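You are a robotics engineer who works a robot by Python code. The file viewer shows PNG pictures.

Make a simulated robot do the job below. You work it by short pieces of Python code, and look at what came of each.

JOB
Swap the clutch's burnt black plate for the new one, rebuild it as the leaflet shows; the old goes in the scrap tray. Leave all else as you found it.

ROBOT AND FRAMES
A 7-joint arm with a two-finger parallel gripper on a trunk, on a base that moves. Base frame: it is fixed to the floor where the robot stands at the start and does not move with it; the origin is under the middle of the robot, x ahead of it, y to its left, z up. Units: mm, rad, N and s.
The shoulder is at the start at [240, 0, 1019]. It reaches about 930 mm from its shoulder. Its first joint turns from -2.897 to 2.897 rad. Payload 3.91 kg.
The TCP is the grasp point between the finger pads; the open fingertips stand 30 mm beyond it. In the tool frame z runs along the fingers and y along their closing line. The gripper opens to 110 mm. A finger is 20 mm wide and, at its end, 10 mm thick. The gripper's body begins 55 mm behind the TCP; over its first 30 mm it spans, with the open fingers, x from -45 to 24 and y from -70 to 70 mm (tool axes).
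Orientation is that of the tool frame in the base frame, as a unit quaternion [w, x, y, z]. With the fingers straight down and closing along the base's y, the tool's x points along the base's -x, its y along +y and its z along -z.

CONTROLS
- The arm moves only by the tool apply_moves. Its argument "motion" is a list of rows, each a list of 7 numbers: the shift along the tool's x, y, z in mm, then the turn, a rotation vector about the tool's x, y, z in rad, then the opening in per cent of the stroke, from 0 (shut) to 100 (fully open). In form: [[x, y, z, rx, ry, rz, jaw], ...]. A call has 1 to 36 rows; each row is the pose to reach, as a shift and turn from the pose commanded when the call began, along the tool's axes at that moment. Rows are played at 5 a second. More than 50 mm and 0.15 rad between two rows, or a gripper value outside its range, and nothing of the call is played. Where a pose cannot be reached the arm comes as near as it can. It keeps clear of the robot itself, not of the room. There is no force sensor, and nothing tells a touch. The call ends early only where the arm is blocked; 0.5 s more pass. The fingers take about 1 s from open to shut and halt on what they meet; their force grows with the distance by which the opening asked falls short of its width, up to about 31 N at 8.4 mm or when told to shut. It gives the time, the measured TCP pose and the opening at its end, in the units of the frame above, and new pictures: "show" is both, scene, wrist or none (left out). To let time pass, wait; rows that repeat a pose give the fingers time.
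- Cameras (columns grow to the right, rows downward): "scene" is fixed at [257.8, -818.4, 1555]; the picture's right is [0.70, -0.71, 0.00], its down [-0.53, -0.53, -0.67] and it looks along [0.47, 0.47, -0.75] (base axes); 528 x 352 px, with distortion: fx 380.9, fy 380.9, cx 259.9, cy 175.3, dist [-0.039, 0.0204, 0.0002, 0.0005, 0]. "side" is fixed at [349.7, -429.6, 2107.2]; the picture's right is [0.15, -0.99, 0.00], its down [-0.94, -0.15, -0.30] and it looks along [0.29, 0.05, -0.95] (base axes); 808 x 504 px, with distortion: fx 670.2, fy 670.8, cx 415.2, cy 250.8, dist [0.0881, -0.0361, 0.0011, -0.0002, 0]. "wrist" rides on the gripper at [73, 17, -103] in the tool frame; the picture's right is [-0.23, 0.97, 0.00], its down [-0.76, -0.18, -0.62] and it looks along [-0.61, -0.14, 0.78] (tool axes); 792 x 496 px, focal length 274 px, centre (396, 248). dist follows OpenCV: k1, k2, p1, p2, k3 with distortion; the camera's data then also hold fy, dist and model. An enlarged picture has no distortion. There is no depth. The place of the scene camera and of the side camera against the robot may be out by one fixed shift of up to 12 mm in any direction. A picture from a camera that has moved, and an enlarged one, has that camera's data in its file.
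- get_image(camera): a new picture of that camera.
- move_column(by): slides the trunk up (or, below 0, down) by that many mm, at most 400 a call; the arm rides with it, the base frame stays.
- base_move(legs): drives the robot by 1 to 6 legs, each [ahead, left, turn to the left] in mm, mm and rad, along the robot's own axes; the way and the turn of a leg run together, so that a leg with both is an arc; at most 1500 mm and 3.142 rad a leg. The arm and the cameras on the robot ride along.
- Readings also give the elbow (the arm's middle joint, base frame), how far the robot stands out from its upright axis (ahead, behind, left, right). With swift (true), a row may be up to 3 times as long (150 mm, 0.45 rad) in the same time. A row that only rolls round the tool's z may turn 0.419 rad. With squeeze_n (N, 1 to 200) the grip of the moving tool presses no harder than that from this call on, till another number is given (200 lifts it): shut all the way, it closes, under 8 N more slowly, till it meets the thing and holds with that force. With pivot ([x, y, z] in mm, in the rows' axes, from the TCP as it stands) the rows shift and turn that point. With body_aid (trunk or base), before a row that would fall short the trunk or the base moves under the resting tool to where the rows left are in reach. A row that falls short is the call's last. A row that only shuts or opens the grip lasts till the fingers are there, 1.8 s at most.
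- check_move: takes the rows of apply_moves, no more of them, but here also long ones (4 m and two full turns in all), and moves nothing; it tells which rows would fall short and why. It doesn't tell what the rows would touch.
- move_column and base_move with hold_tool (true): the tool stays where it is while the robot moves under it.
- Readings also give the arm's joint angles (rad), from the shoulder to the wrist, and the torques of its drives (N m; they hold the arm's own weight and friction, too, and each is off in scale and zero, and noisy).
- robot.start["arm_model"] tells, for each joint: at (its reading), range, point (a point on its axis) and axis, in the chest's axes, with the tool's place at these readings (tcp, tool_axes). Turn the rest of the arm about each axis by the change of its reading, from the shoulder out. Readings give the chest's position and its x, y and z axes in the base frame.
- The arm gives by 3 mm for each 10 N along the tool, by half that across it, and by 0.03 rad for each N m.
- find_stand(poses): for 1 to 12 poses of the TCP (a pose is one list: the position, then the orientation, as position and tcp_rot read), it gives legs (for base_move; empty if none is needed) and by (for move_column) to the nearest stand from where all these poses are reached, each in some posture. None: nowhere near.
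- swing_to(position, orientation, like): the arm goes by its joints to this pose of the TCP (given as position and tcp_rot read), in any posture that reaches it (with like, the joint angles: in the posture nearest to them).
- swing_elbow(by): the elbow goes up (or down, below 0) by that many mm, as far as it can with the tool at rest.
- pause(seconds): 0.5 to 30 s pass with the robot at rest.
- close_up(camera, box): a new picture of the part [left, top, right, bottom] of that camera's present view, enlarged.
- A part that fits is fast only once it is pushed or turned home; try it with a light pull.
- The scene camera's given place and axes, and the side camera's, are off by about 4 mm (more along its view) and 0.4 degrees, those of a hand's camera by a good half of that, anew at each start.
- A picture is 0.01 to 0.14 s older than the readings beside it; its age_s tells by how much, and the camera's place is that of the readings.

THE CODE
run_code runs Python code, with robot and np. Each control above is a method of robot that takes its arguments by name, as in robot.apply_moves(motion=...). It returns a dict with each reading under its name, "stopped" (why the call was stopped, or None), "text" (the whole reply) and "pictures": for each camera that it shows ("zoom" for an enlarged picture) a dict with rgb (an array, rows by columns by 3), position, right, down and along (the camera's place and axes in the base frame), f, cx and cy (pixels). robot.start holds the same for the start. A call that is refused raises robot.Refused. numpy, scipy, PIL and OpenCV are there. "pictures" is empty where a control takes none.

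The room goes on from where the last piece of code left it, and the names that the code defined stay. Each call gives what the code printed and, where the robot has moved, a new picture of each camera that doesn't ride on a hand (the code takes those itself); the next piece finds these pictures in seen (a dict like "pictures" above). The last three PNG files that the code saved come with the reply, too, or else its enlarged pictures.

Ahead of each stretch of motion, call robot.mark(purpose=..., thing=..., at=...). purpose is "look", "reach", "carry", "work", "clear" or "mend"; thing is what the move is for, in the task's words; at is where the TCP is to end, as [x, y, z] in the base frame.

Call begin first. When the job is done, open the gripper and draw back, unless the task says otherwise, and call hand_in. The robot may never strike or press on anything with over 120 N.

Request:
begin()

```text
The code runs in /workdir/runs/start0.
time_s: 0.0
position: [432.4, -370.1, 1098.5]
tcp_rot: [-0.001, 0.0, 1.0, 0.001]
gripper_width: 110.1
joint angles: [0.119, 1.906, 1.061, 1.792, 1.098, 1.957, 1.049]
joint torques: [-0.7, 18.02, -8.69, -3.49, -0.13, 0.17, 0.01]
elbow: [566.3, -68.9, 1156.1]
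trunk travel left (down, up): [-534.0, 149.0]
robot x, y, heading: [1.7, 0.4, 0.003]
stands out: [640.0, 340.0, 340.0, 440.0]
chest position: [140.9, -0.1, 1018.4]
chest axes: [[1.0, 0.0, 0.0], [0.0, 1.0, 0.0], [0.0, 0.0, 1.0]]
at 0 s; pictures: scene, side
```

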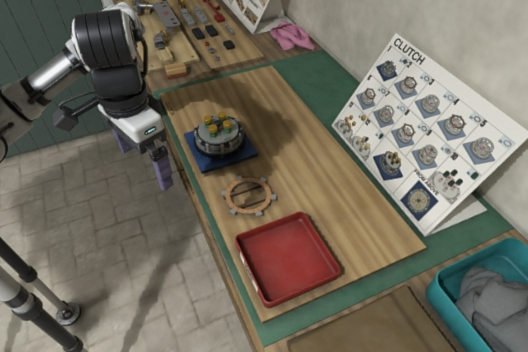

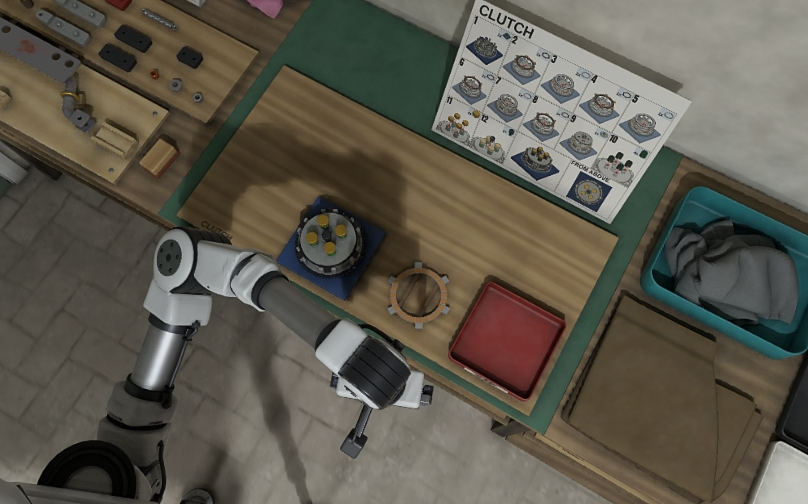

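```python
print(robot.start.keys())
print(robot.start['text'] if 'text' in robot.start else '')
print(robot.start['arm_model'])
from PIL import Image
def sv(p,name):
    Image.fromarray(p['rgb']).save(name)
r=robot.close_up(camera='side',box=[425,0,700,230]); z=r['pictures']['zoom']; print(z['rgb'].shape, {k:v for k,v in z.items() if k!='rgb'}); sv(z,'a.png')
r=robot.close_up(camera='scene',box=[325,25,528,240]); sv(r['pictures']['zoom'],'b.png')
r=robot.close_up(camera='side',box=[265,185,460,335]); sv(r['pictures']['zoom'],'c.png')
```

```text
dict_keys(['stopped', 'text', 'time_s', 'position', 'tcp_rot', 'gripper_width', 'joint angles', 'joint torques', 'elbow', 'trunk travel left (down, up)', 'robot x, y, heading', 'stands out', 'chest position', 'chest axes', 'pictures', 'arm_model'])
time_s: 0.0
position: [432.4, -370.1, 1098.5]
tcp_rot: [-0.001, 0.0, 1.0, 0.001]
gripper_width: 110.1
joint angles: [0.119, 1.906, 1.061, 1.792, 1.098, 1.957, 1.049]
joint torques: [-0.7, 18.02, -8.69, -3.49, -0.13, 0.17, 0.01]
elbow: [566.3, -68.9, 1156.1]
trunk travel left (down, up): [-534.0, 149.0]
robot x, y, heading: [1.7, 0.4, 0.003]
stands out: [640.0, 340.0, 340.0, 440.0]
chest position: [140.9, -0.1, 1018.4]
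chest axes: [[1.0, 0.0, 0.0], [0.0, 1.0, 0.0], [0.0, 0.0, 1.0]]
{'at': [0.11816, 1.90607, 1.06168, 1.7928, 1.09729, 1.95634, 1.04877], 'range': [[-2.86234, 2.86234], [-1.15192, 2.16421], [-2.56563, 2.56563], [0.03491, 2.56563], [-2.86234, 2.86234], [-2.00713, 2.00713], [-3.00197, 3.00197]], 'point': [[100.0, 0.0, 100.0], [100.0, 0.0, 0.0], [201.3, -12.0, 35.5], [428.3, -70.0, 134.7], [405.3, -172.9, 193.0], [292.2, -369.4, 285.1], [292.1, -369.5, 215.1]], 'axis': [[0.0, 0.0, -1.0], [-0.1178, -0.993, 0.0], [0.9377, -0.1113, 0.3291], [0.2279, -0.5179, -0.8245], [-0.4622, -0.8029, 0.3765], [0.8666, -0.499, -0.0001], [-0.0003, -0.0004, -1.0]], 'slides': [False, False, False, False, False, False, False], 'tcp': [292.1, -369.5, 80.1], 'tool_axes': [[-1.0, 0.0004, 0.0003], [0.0004, 1.0, -0.0004], [-0.0003, -0.0004, -1.0]]}
(507, 808, 3) {'position': array([ 349.7, -429.6, 2107.2]), 'right': array([ 0.1532, -0.9882,  0.    ]), 'down': array([-0.9437, -0.1463, -0.2967]), 'along': array([ 0.2932,  0.0454, -0.955 ]), 'f': 1492.8, 'cx': 80.3, 'cy': 552.4, 'age_s': 0.03}
at 0 s; pictures: a.png, b.png, c.png
```

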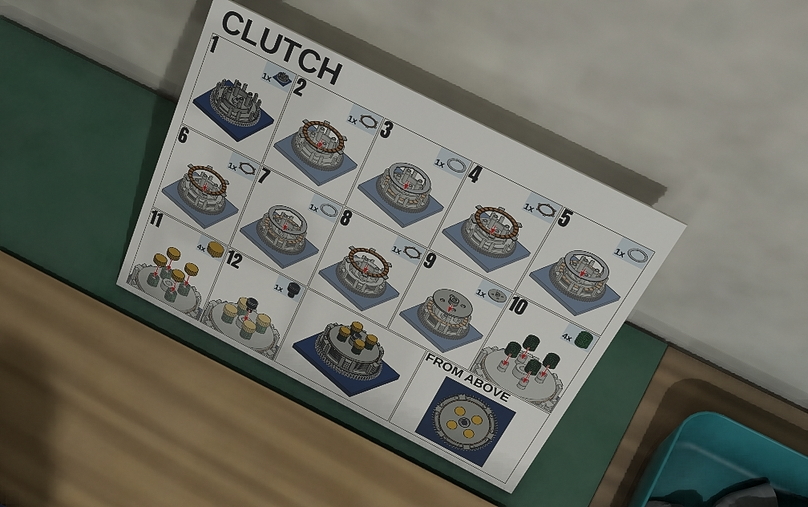

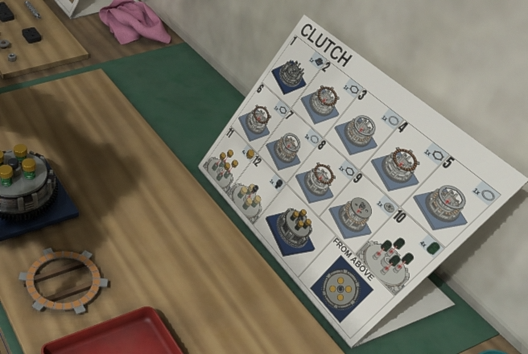

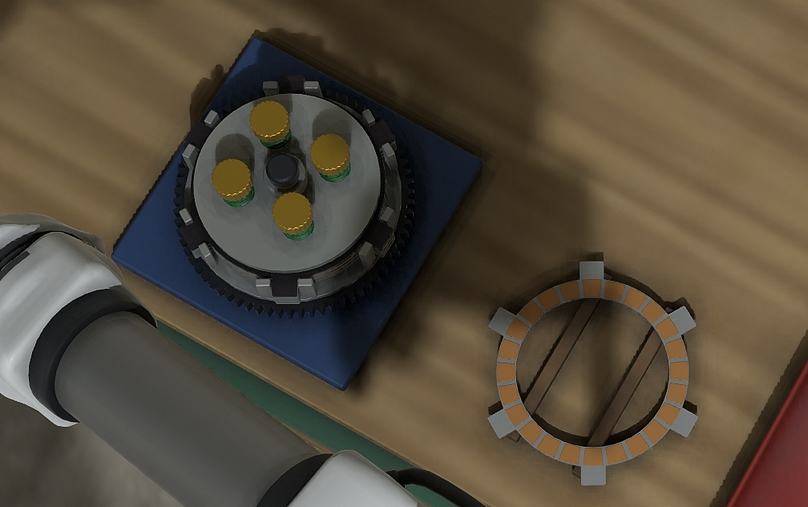

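```python
def cu(cam,box,name=None):
    r=robot.close_up(camera=cam,box=box); z=r['pictures']['zoom']
    if name: sv(z,name)
    return z
z=cu('side',[455,10,595,100],'a.png')
z=cu('side',[430,70,570,165],'b.png')
z=cu('side',[545,100,685,225],'c.png')
```

```text
at 0 s; pictures: a.png, b.png, c.png
```

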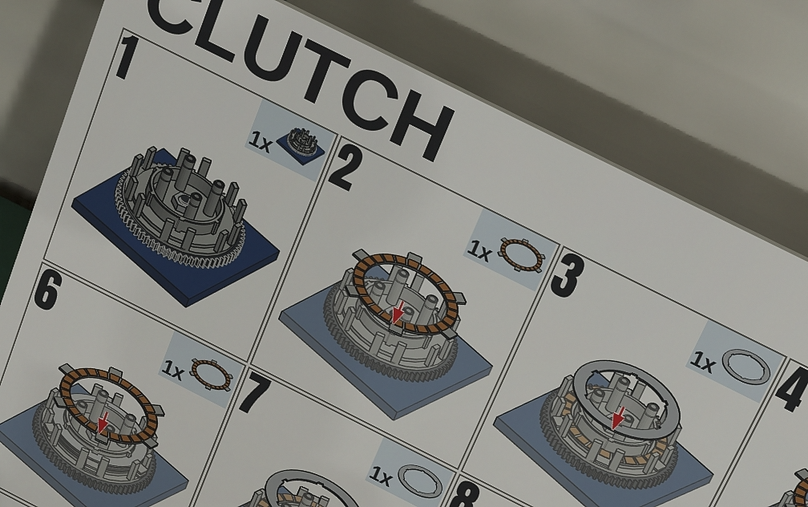

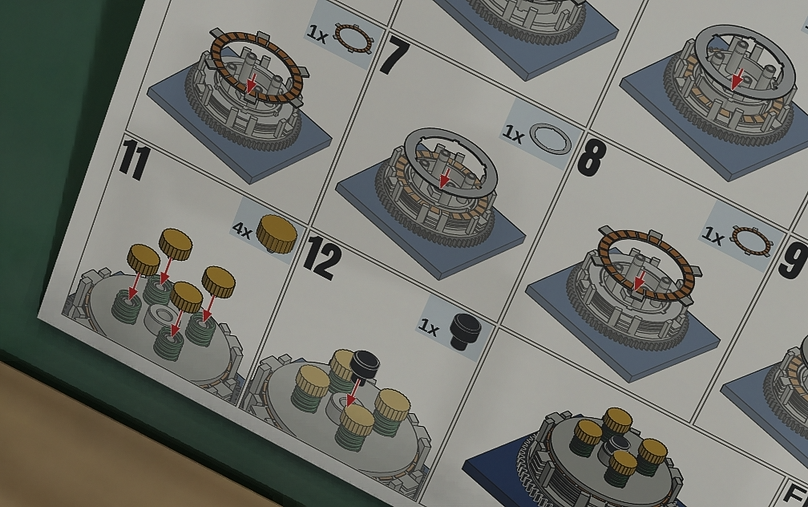

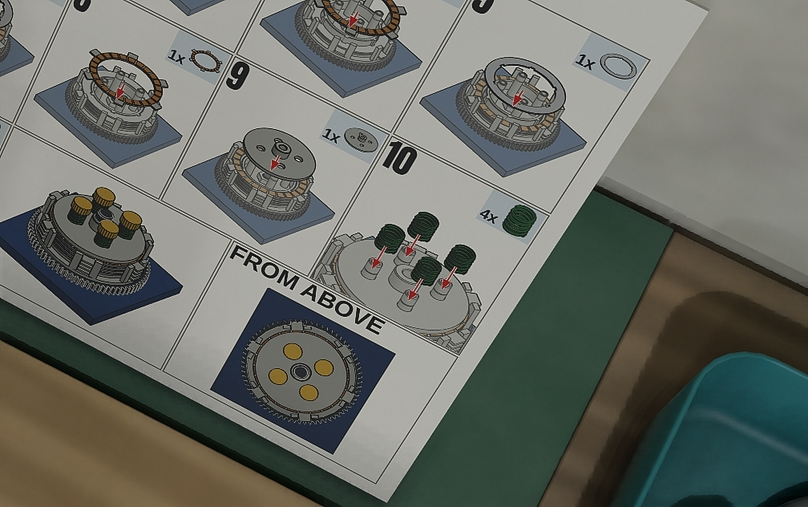

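```python
z=cu('side',[270,195,395,300],'a.png')
z=cu('scene',[175,105,265,180],'b.png')
z=cu('scene',[205,165,295,225],'c.png')
```

```text
at 0 s; pictures: a.png, b.png, c.png
```

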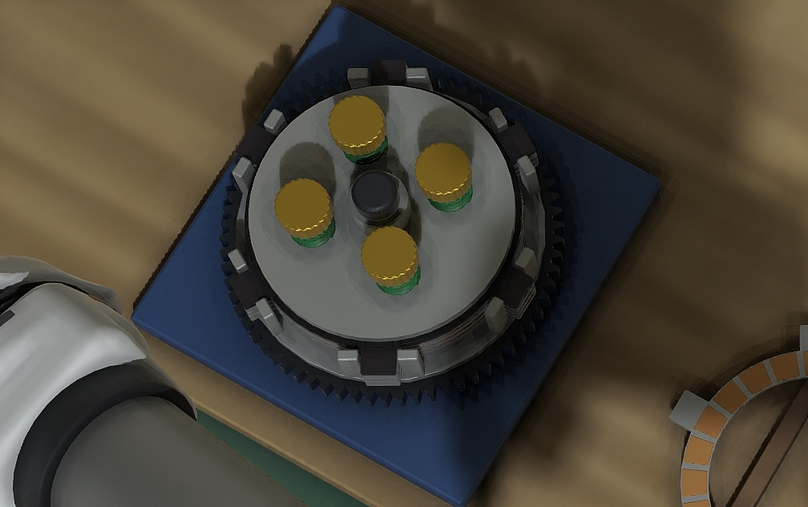

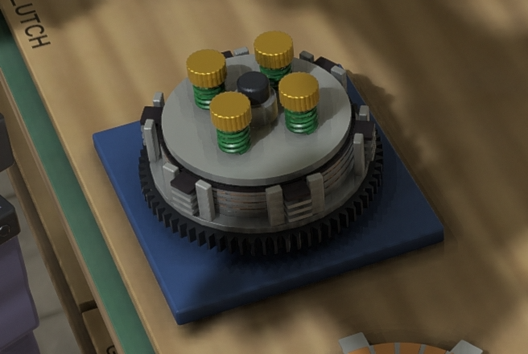

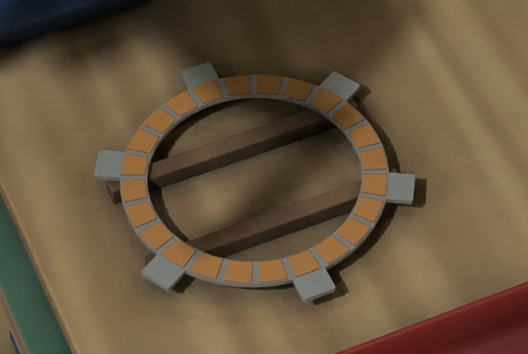

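```python
z=cu('side',[432,95,530,165]); 
im=Image.fromarray(z['rgb']); im=im.resize((im.width*2,im.height*2),Image.LANCZOS); im.save('a.png'); print(z['f'])
z=cu('side',[555,120,655,215]); 
im=Image.fromarray(z['rgb']); im=im.resize((im.width*2,im.height*2),Image.LANCZOS); im.save('b.png'); print(z['f'])
r=robot.get_image(camera='wrist'); w=r['pictures']['wrist']; sv(w,'c.png'); print({k:v for k,v in w.items() if k!='rgb'})
print({k:v for k,v in robot.start['pictures']['side'].items() if k!='rgb'})
```

```text
4878.0
3596.2
{'position': array([ 358.5, -352. , 1202.3]), 'right': array([ 0.2266,  0.974 , -0.0011]), 'down': array([ 0.7614, -0.1764,  0.6237]), 'along': array([ 0.6073, -0.1422, -0.7817]), 'f': 274.1, 'cx': 396.0, 'cy': 248.0, 'age_s': 0.042}
{'position': array([ 349.7, -429.6, 2107.2]), 'right': array([ 0.1532, -0.9882,  0.    ]), 'down': array([-0.9437, -0.1463, -0.2967]), 'along': array([ 0.2932,  0.0454, -0.955 ]), 'f': 670.2, 'cx': 415.2, 'cy': 250.8, 'fy': 670.8, 'dist': array([ 0.0881, -0.0361,  0.0011, -0.0002,  0.    ]), 'model': 'radial', 'age_s': 0.03}
at 0 s; pictures: a.png, b.png, c.png
```

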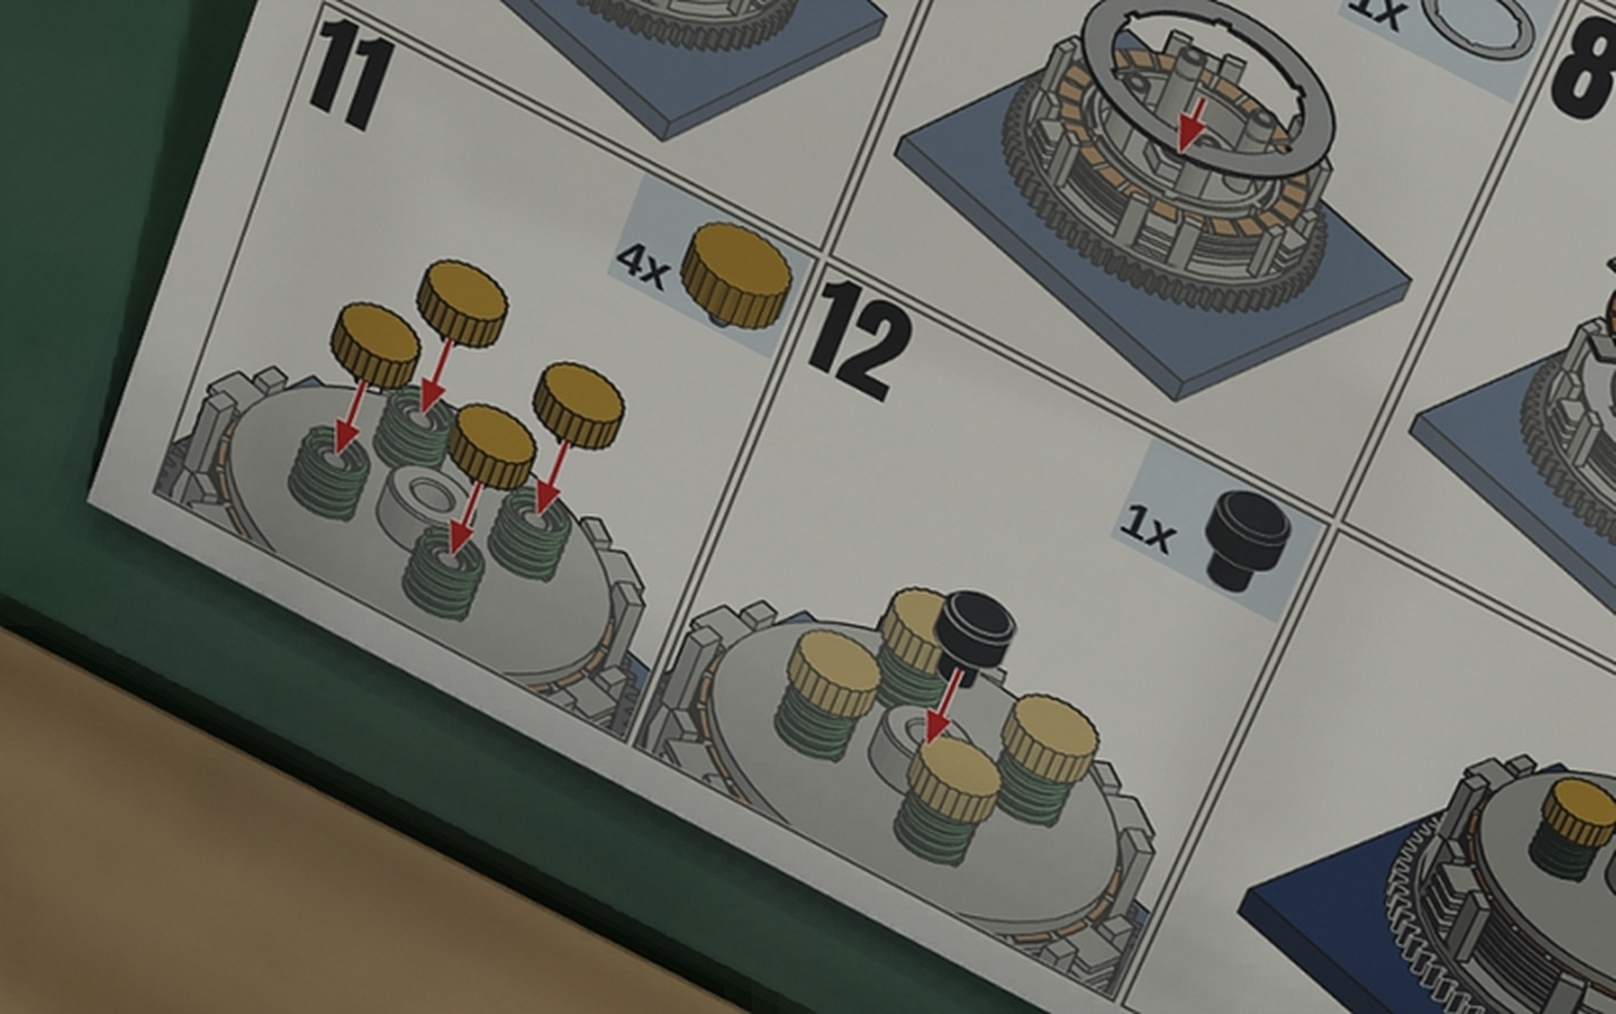

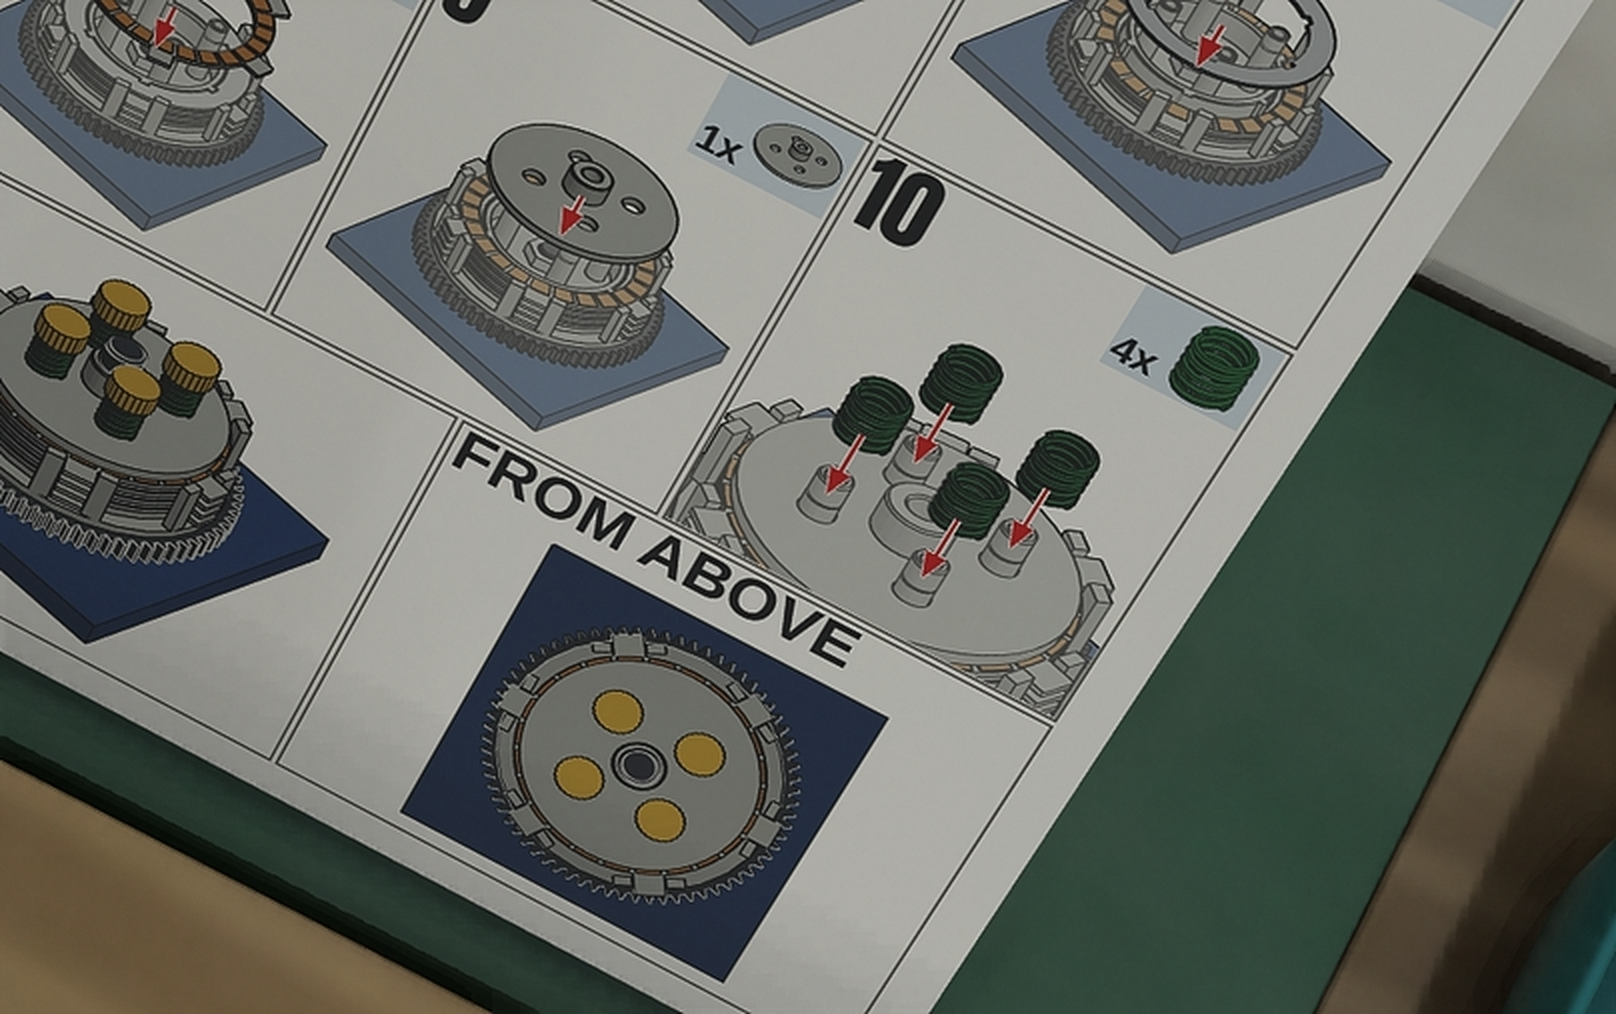

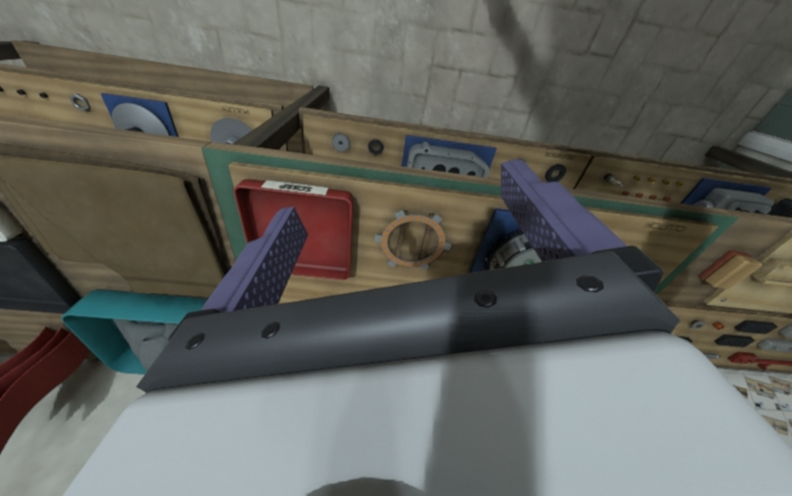

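```python
import cv2, pickle
from scipy.spatial.transform import Rotation as Rot
from scipy.optimize import least_squares
def ray(p,u,v):
    if 'dist' in p and p['dist'] is not None:
        K=np.array([[p['f'],0,p['cx']],[0,p.get('fy',p['f']),p['cy']],[0,0,1]])
        x,y=cv2.undistortPoints(np.array([[[u,v]]],float),K,np.array(p['dist'],float))[0,0]
    else:
        x=(u-p['cx'])/p['f']; y=(v-p['cy'])/p['f']
    d=np.array(p['along'])+x*np.array(p['right'])+y*np.array(p['down'])
    return np.array(p['position'],float), d/np.linalg.norm(d)
def proj(p,X):
    X=np.atleast_2d(X)-np.array(p['position'])
    z=X@p['along']; x=X@p['right']/z; y=X@p['down']/z
    if 'dist' in p and p['dist'] is not None:
        k1,k2,p1,p2,k3=p['dist']; r2=x*x+y*y; s=1+k1*r2+k2*r2*r2+k3*r2**3
        x,y=x*s+2*p1*x*y+p2*(r2+2*x*x), y*s+p1*(r2+2*y*y)+2*p2*x*y
    return np.stack([p['cx']+p['f']*x,p['cy']+p.get('fy',p['f'])*y],-1)
def onz(p,u,v,z):
    o,d=ray(p,u,v); return o+d*(z-o[2])/d[2]
def tri(*obs):
    A=np.zeros((3,3)); b=np.zeros(3); rs=[]
    for p,u,v in obs:
        o,d=ray(p,u,v); M=np.eye(3)-np.outer(d,d); A+=M; b+=M@o; rs.append((o,M))
    X=np.linalg.solve(A,b)
    return X,[round(float(np.linalg.norm(M@(X-o))),2) for o,M in rs]
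def big(z,name,k=2,crop=None):
    im=Image.fromarray(z['rgb'])
    if crop: im=im.crop(crop)
    im=im.resize((int(im.width*k),int(im.height*k)),Image.BICUBIC); im.save(name)
S1=cu('side',[270,195,395,300]); C1=cu('scene',[175,105,265,180])
S2=cu('side',[355,255,490,335]); C2=cu('scene',[205,165,295,225])
big(S1,'a.png',2); big(C1,'b.png',3)
print({k:v for k,v in S1.items() if k!='rgb'},{k:v for k,v in C1.items() if k!='rgb'})
```

```text
{'position': array([ 349.7, -429.6, 2107.2]), 'right': array([ 0.1532, -0.9882,  0.    ]), 'down': array([-0.9437, -0.1463, -0.2967]), 'along': array([ 0.2932,  0.0454, -0.955 ]), 'f': 3238.3, 'cx': 801.9, 'cy': 269.1, 'age_s': 0.03} {'position': array([ 257.8, -818.4, 1555. ]), 'right': array([ 0.7049, -0.7093,  0.    ]), 'down': array([-0.5292, -0.5259, -0.6659]), 'along': array([ 0.4723,  0.4694, -0.7461]), 'f': 1792.7, 'cx': 452.4, 'cy': 331.9, 'age_s': 0.028}
at 0 s; pictures: a.png, b.png
```

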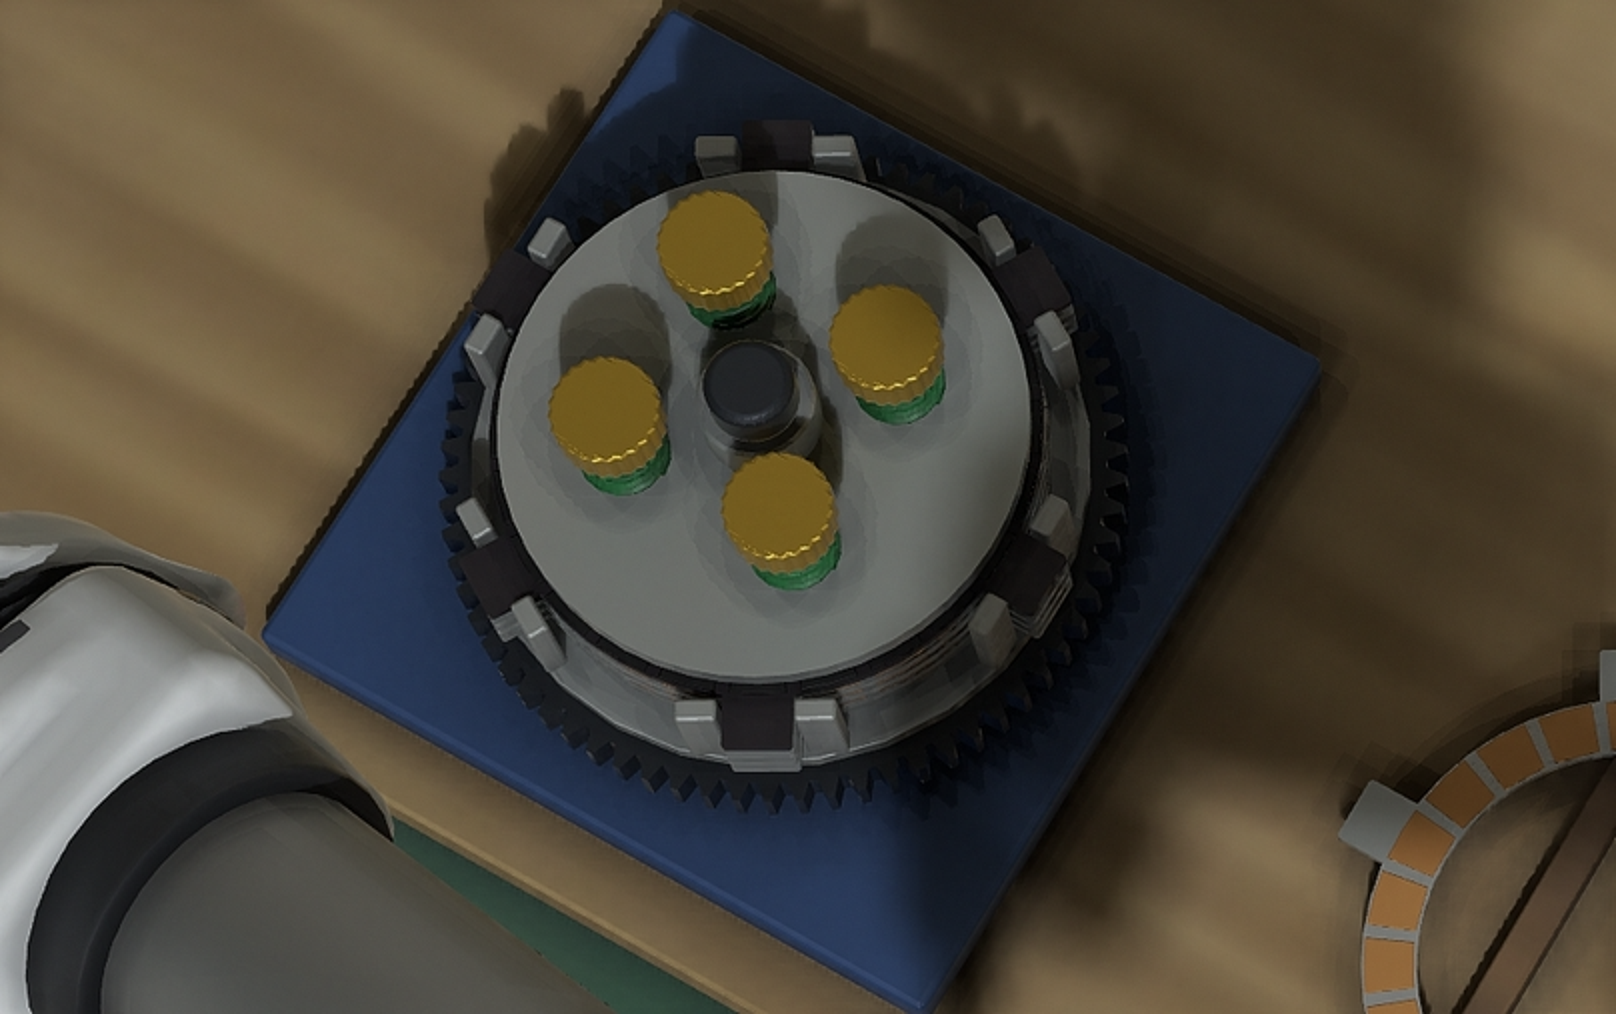

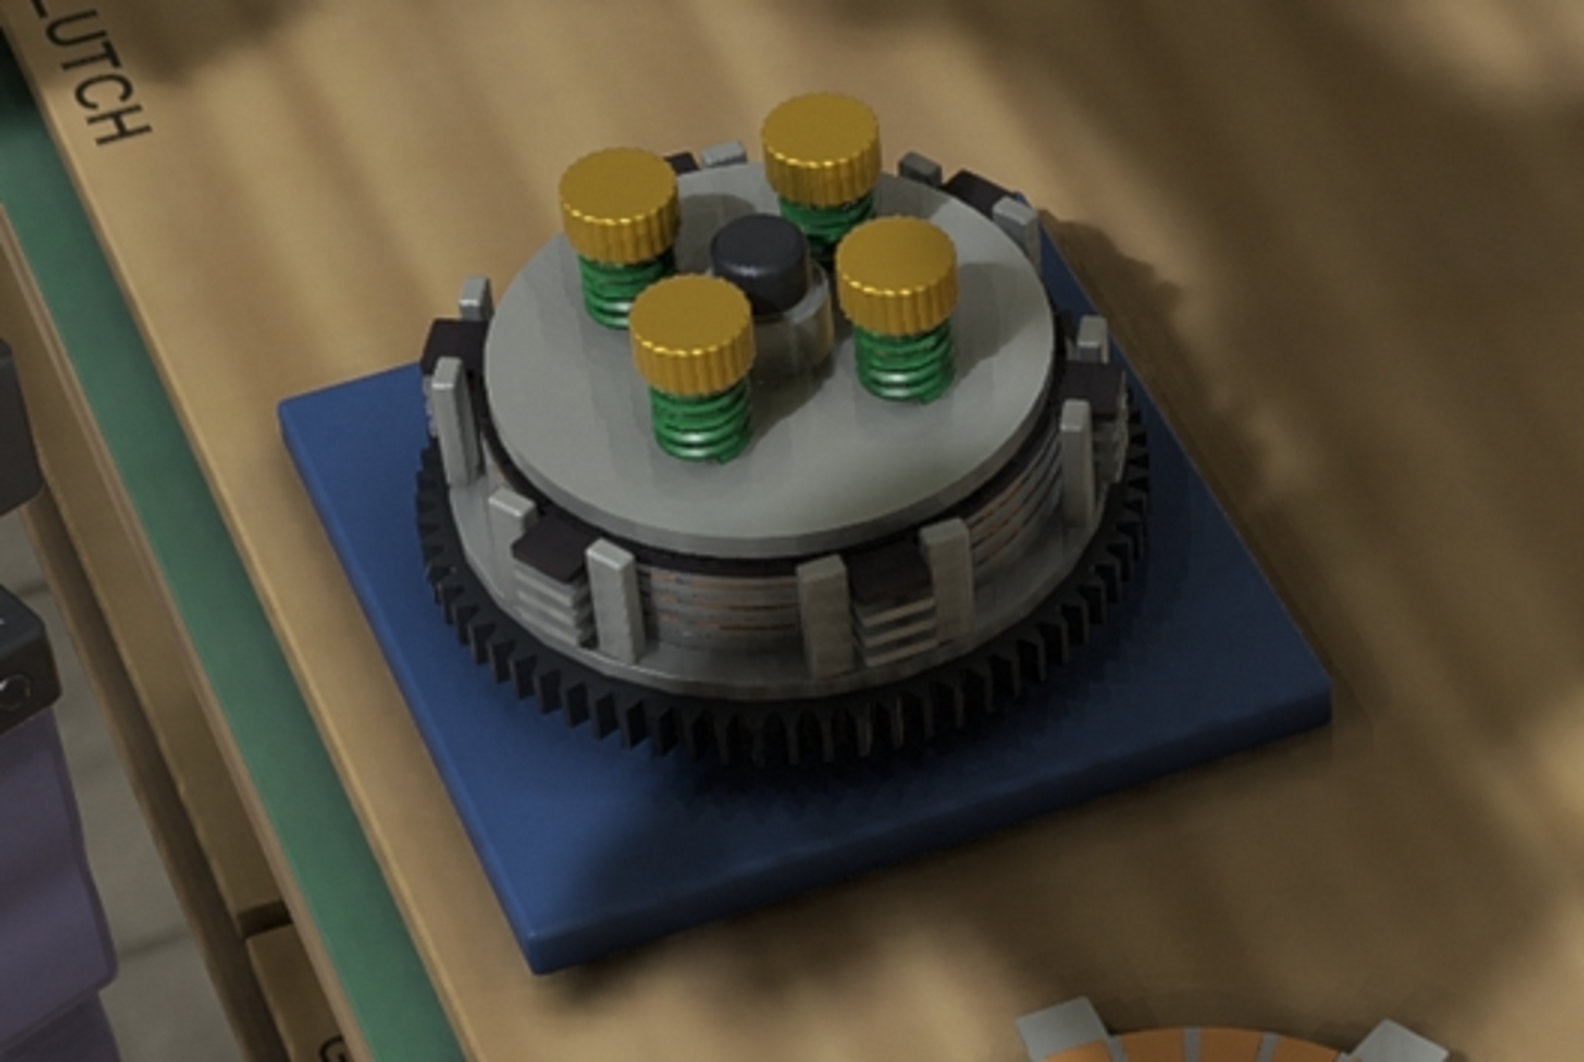

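```python
np.set_printoptions(precision=2,suppress=True,linewidth=160)
def T2(a,b,ka=2,kb=3,P=None,Q=None):
    P=P or S1; Q=Q or C1
    return tri((P,(a[0]+.5)/ka-.5,(a[1]+.5)/ka-.5),(Q,(b[0]+.5)/kb-.5,(b[1]+.5)/kb-.5))
pts={'A':((713,243),(820,131)),'B':((886,337),(897,256)),'C':((778,506),(691,316)),'D':((605,409),(618,187)),'plug':((748,381),(759,244)),
'bl':((265,633),(279,405)),'bb':((922,1008),(531,935)),'br':((1320,362),(1330,683)),
'plate':((762,423),(768,348)),'tabbot':((756,724),(555,545))}
G={}
for k,(a,b) in pts.items():
    G[k],e=T2(a,b); print(k,G[k],e)
for a,b in ['AB','BC','CD','DA','AC','BD']: print(a,b,np.linalg.norm(G[a]-G[b]))
big(S2,'a.png',2); big(C2,'b.png',3)
```

```text
A [ 748.48 -190.47  912.78] [1.21, 1.21]
B [ 734.44 -227.63  913.14] [1.18, 1.18]
C [ 697.32 -213.41  912.94] [1.18, 1.18]
D [ 711.43 -176.37  912.95] [1.35, 1.35]
plug [ 723.18 -201.66  907.27] [1.26, 1.26]
bl [677.25 -99.97 832.63] [1.76, 1.76]
bb [ 620.51 -247.91  833.76] [1.42, 1.42]
br [ 769.   -304.21  832.62] [1.06, 1.06]
plate [ 722.91 -201.3   881.82] [1.24, 1.24]
tabbot [ 662.42 -211.46  878.42] [1.27, 1.27]
A B 39.73111610530853
B C 39.75205481501929
C D 39.63398489156015
D A 39.644798936050144
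A C 56.067614572529735
B D 56.19261616738127
at 0 s; pictures: a.png, b.png
```

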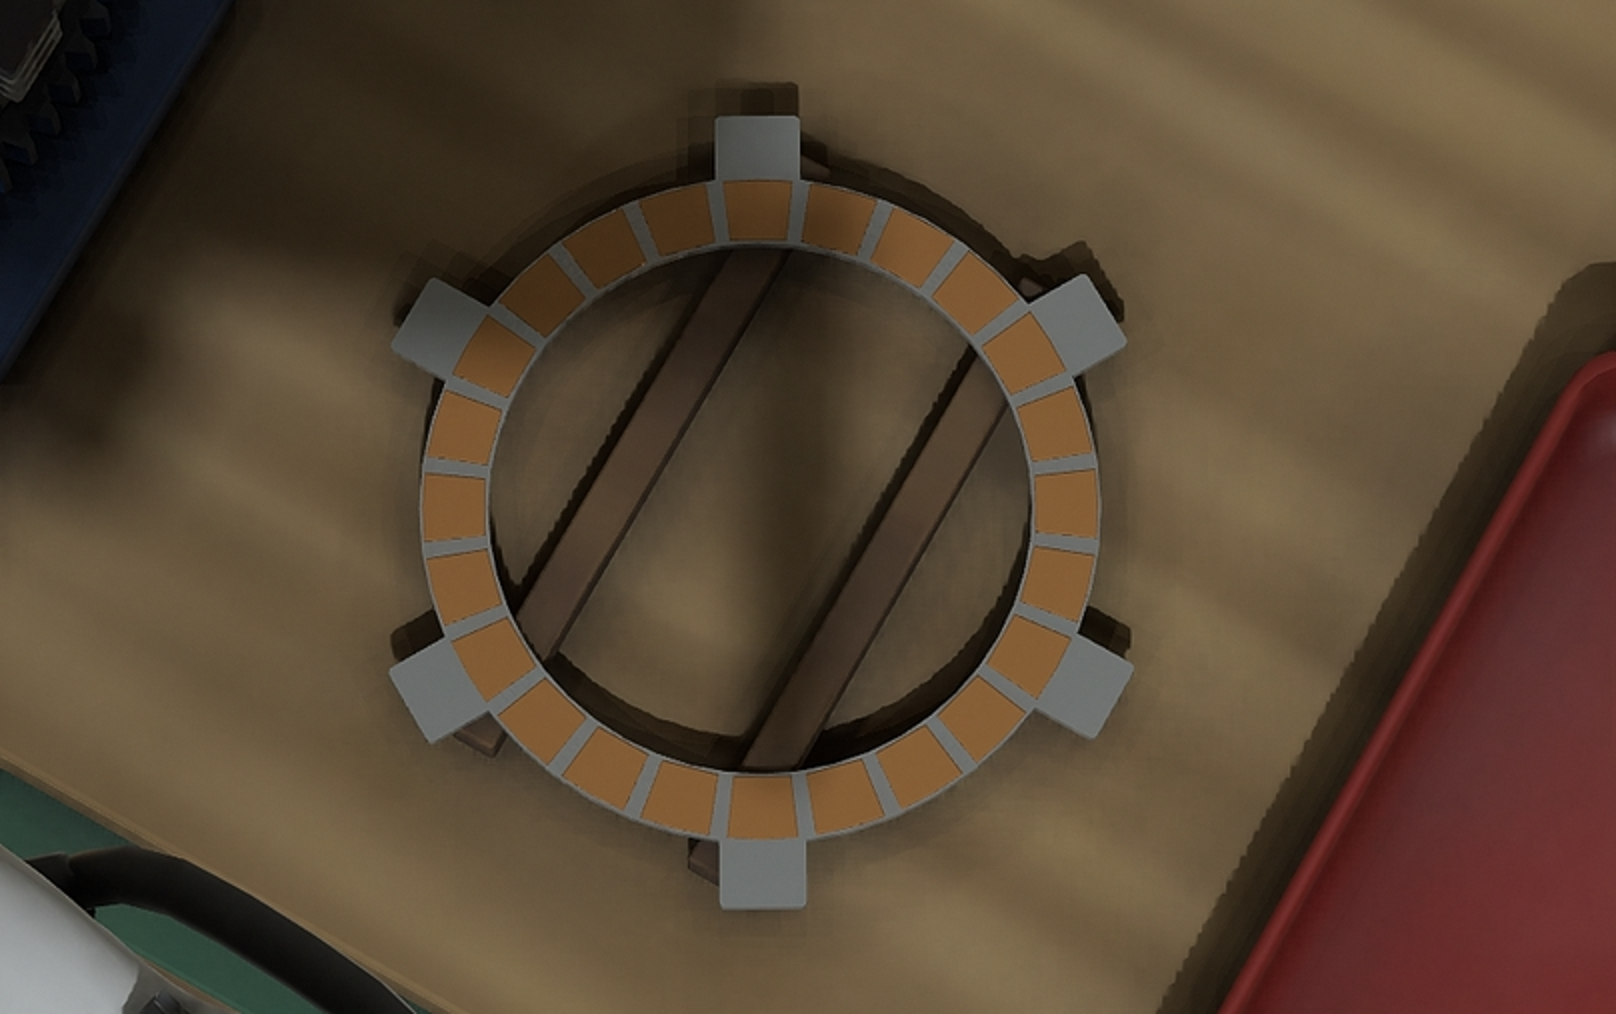

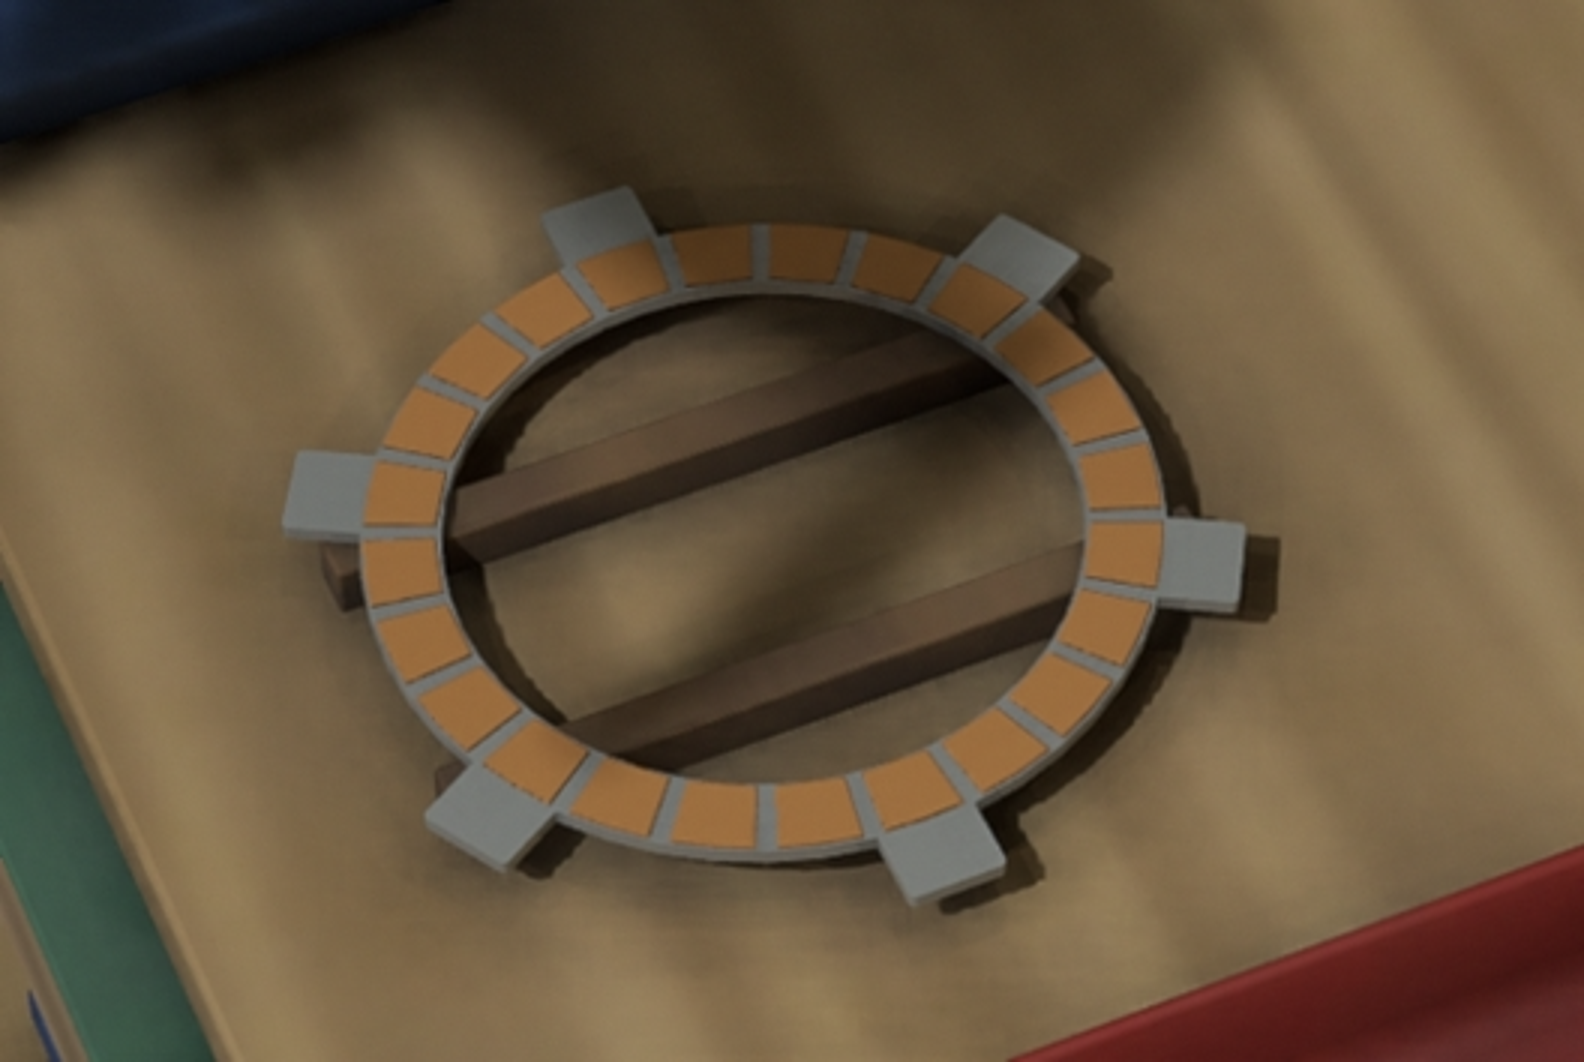

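```python
tabsS=[((716,117),(799,117)),((1085,274),(1126,342)),((1133,666),(1092,738)),((806,907),(722,907)),((431,741),(389,671)),((391,345),(434,278))]
tabsC=[((1003,213),(1079,255)),((1245,523),(1241,602)),((1005,862),(915,899)),((503,863),(426,817)),((283,528),(299,451)),((542,214),(628,185))]
TP=[]
for s,c in zip(tabsS,tabsC):
    for a,b in zip(s,c):
        X,e=T2(a,b,P=S2,Q=C2); TP.append(X); print(X,e)
TP=np.array(TP); cN=TP.mean(0); print('centre',cN)
for i in range(6):
    m=(TP[2*i]+TP[2*i+1])/2-cN; print(np.degrees(np.arctan2(m[1],m[0])),np.hypot(m[0],m[1]),np.linalg.norm(TP[2*i]-TP[2*i+1]))
def P2(p,uv,z,k=2): return onz(p,(uv[0]+.5)/k-.5,(uv[1]+.5)/k-.5,z)
print('OD',np.linalg.norm(P2(S2,(420,508),cN[2])-P2(S2,(1101,508),cN[2])),'ID',np.linalg.norm(P2(S2,(489,508),cN[2])-P2(S2,(1031,508),cN[2])))
print('cap D',np.linalg.norm(P2(S1,(722,506),913)-P2(S1,(835,506),913)),'plug',np.linalg.norm(P2(S1,(703,384),905)-P2(S1,(794,384),905)),'pp',np.linalg.norm(P2(S1,(497,423),882)-P2(S1,(1030,423),882)))
print('boss',np.linalg.norm(P2(S1,(700,400),897)-P2(S1,(818,400),897)),'spring',np.linalg.norm(P2(S1,(582,458),886)-P2(S1,(671,458),886)))
s0=robot.start['pictures']['side']; c0=robot.start['pictures']['scene']
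for n,a,b in [('boardFR',(618,237),(427,247)),('boardNR',(529,414),(263,322)),('boardFL',(285,65),(272,66)),('boardNL',(177,216),(160,94)),('trayFL',(490,281),(303,212)),('trayFR',(566,320),(343,272)),('trayNR',(528,400),(268,307)),('trayNL',(448,354),(236,238)),('leafR',(611,222),(424,236)),('leafL',(432,129),(332,125)),('leafTR',(690,101),(528,133)),]:
    print(n,*tri((s0,*a),(c0,*b)))
```

```text
[ 716.44 -371.33  832.04] [1.11, 1.11]
[ 718.42 -384.84  832.16] [1.22, 1.22]
[ 699.24 -435.39  831.96] [1.07, 1.07]
[ 689.35 -443.76  830.59] [0.9, 0.9]
[ 635.19 -452.18  831.43] [1.35, 1.35]
[ 622.79 -447.4   830.48] [1.15, 1.15]
[ 587.58 -405.77  832.82] [1.53, 1.53]
[ 585.7  -392.47  832.12] [1.47, 1.47]
[ 605.06 -341.83  832.32] [1.66, 1.66]
[ 615.41 -333.3   832.79] [1.54, 1.54]
[ 669.44 -324.61  832.45] [1.38, 1.38]
[ 681.59 -329.77  833.12] [1.34, 1.34]
centre [ 652.18 -388.55  832.02]
9.118277339401715 66.08023090841995 13.654666039707765
-50.46475878502891 66.15599984910939 13.019805674302205
-110.74413210891377 65.48145832846082 13.322772595382798
-170.84332480666862 66.38943971248031 13.448396698594266
129.4446099625045 66.0309081571671 13.416999141784933
69.18124620512297 65.6454012760409 13.224089061696196
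OD 110.96590590972558 ID 88.31647724386383
cap D 21.851884437680372 plug 17.819873112833733 pp 106.17026423850427
boss 23.242880922040086 spring 17.640581532882795
boardFR [ 840.35 -769.77  810.44] [0.86, 0.86]
boardNR [ 462.85 -626.24  809.8 ] [2.43, 2.43]
boardFL [1121.54  -21.33  816.05] [1.13, 1.13]
boardNL [744.58 118.73 820.  ] [0.56, 0.56]
trayFL [ 698.19 -522.06  844.36] [0.97, 0.97]
trayFR [ 647.99 -676.3   829.94] [0.91, 0.91]
trayNR [ 485.14 -618.41  831.74] [2.85, 2.85]
trayNL [ 545.61 -460.81  837.34] [2.12, 2.12]
leafR [ 870.   -752.19  804.81] [2.8, 2.8]
leafL [1022.18 -361.49  811.42] [0.44, 0.44]
leafTR [1004.02 -802.71 1071.7 ] [0.65, 0.65]
at 0 s; pictures: none, as the robot has not moved
```

```python
z=cu('side',[462,28,512,68]); print(z['f'],z['rgb'].shape); big(z,'a.png',1); Z1=z
z=cu('side',[520,100,600,165]); print(z['f']); Z2=z; big(z,'b.png',2)
uv=proj(Z1,onz(s0,485,48,950))[0]; print(uv)
u,v=uv.astype(int); big(Z1,'a.png',4,crop=(max(u-160,0),max(v-120,0),u+160,v+120))
```

```text
8613.4 (507, 808, 3)
5247.1
[378.92 252.72]
at 0 s; pictures: b.png, a.png
```

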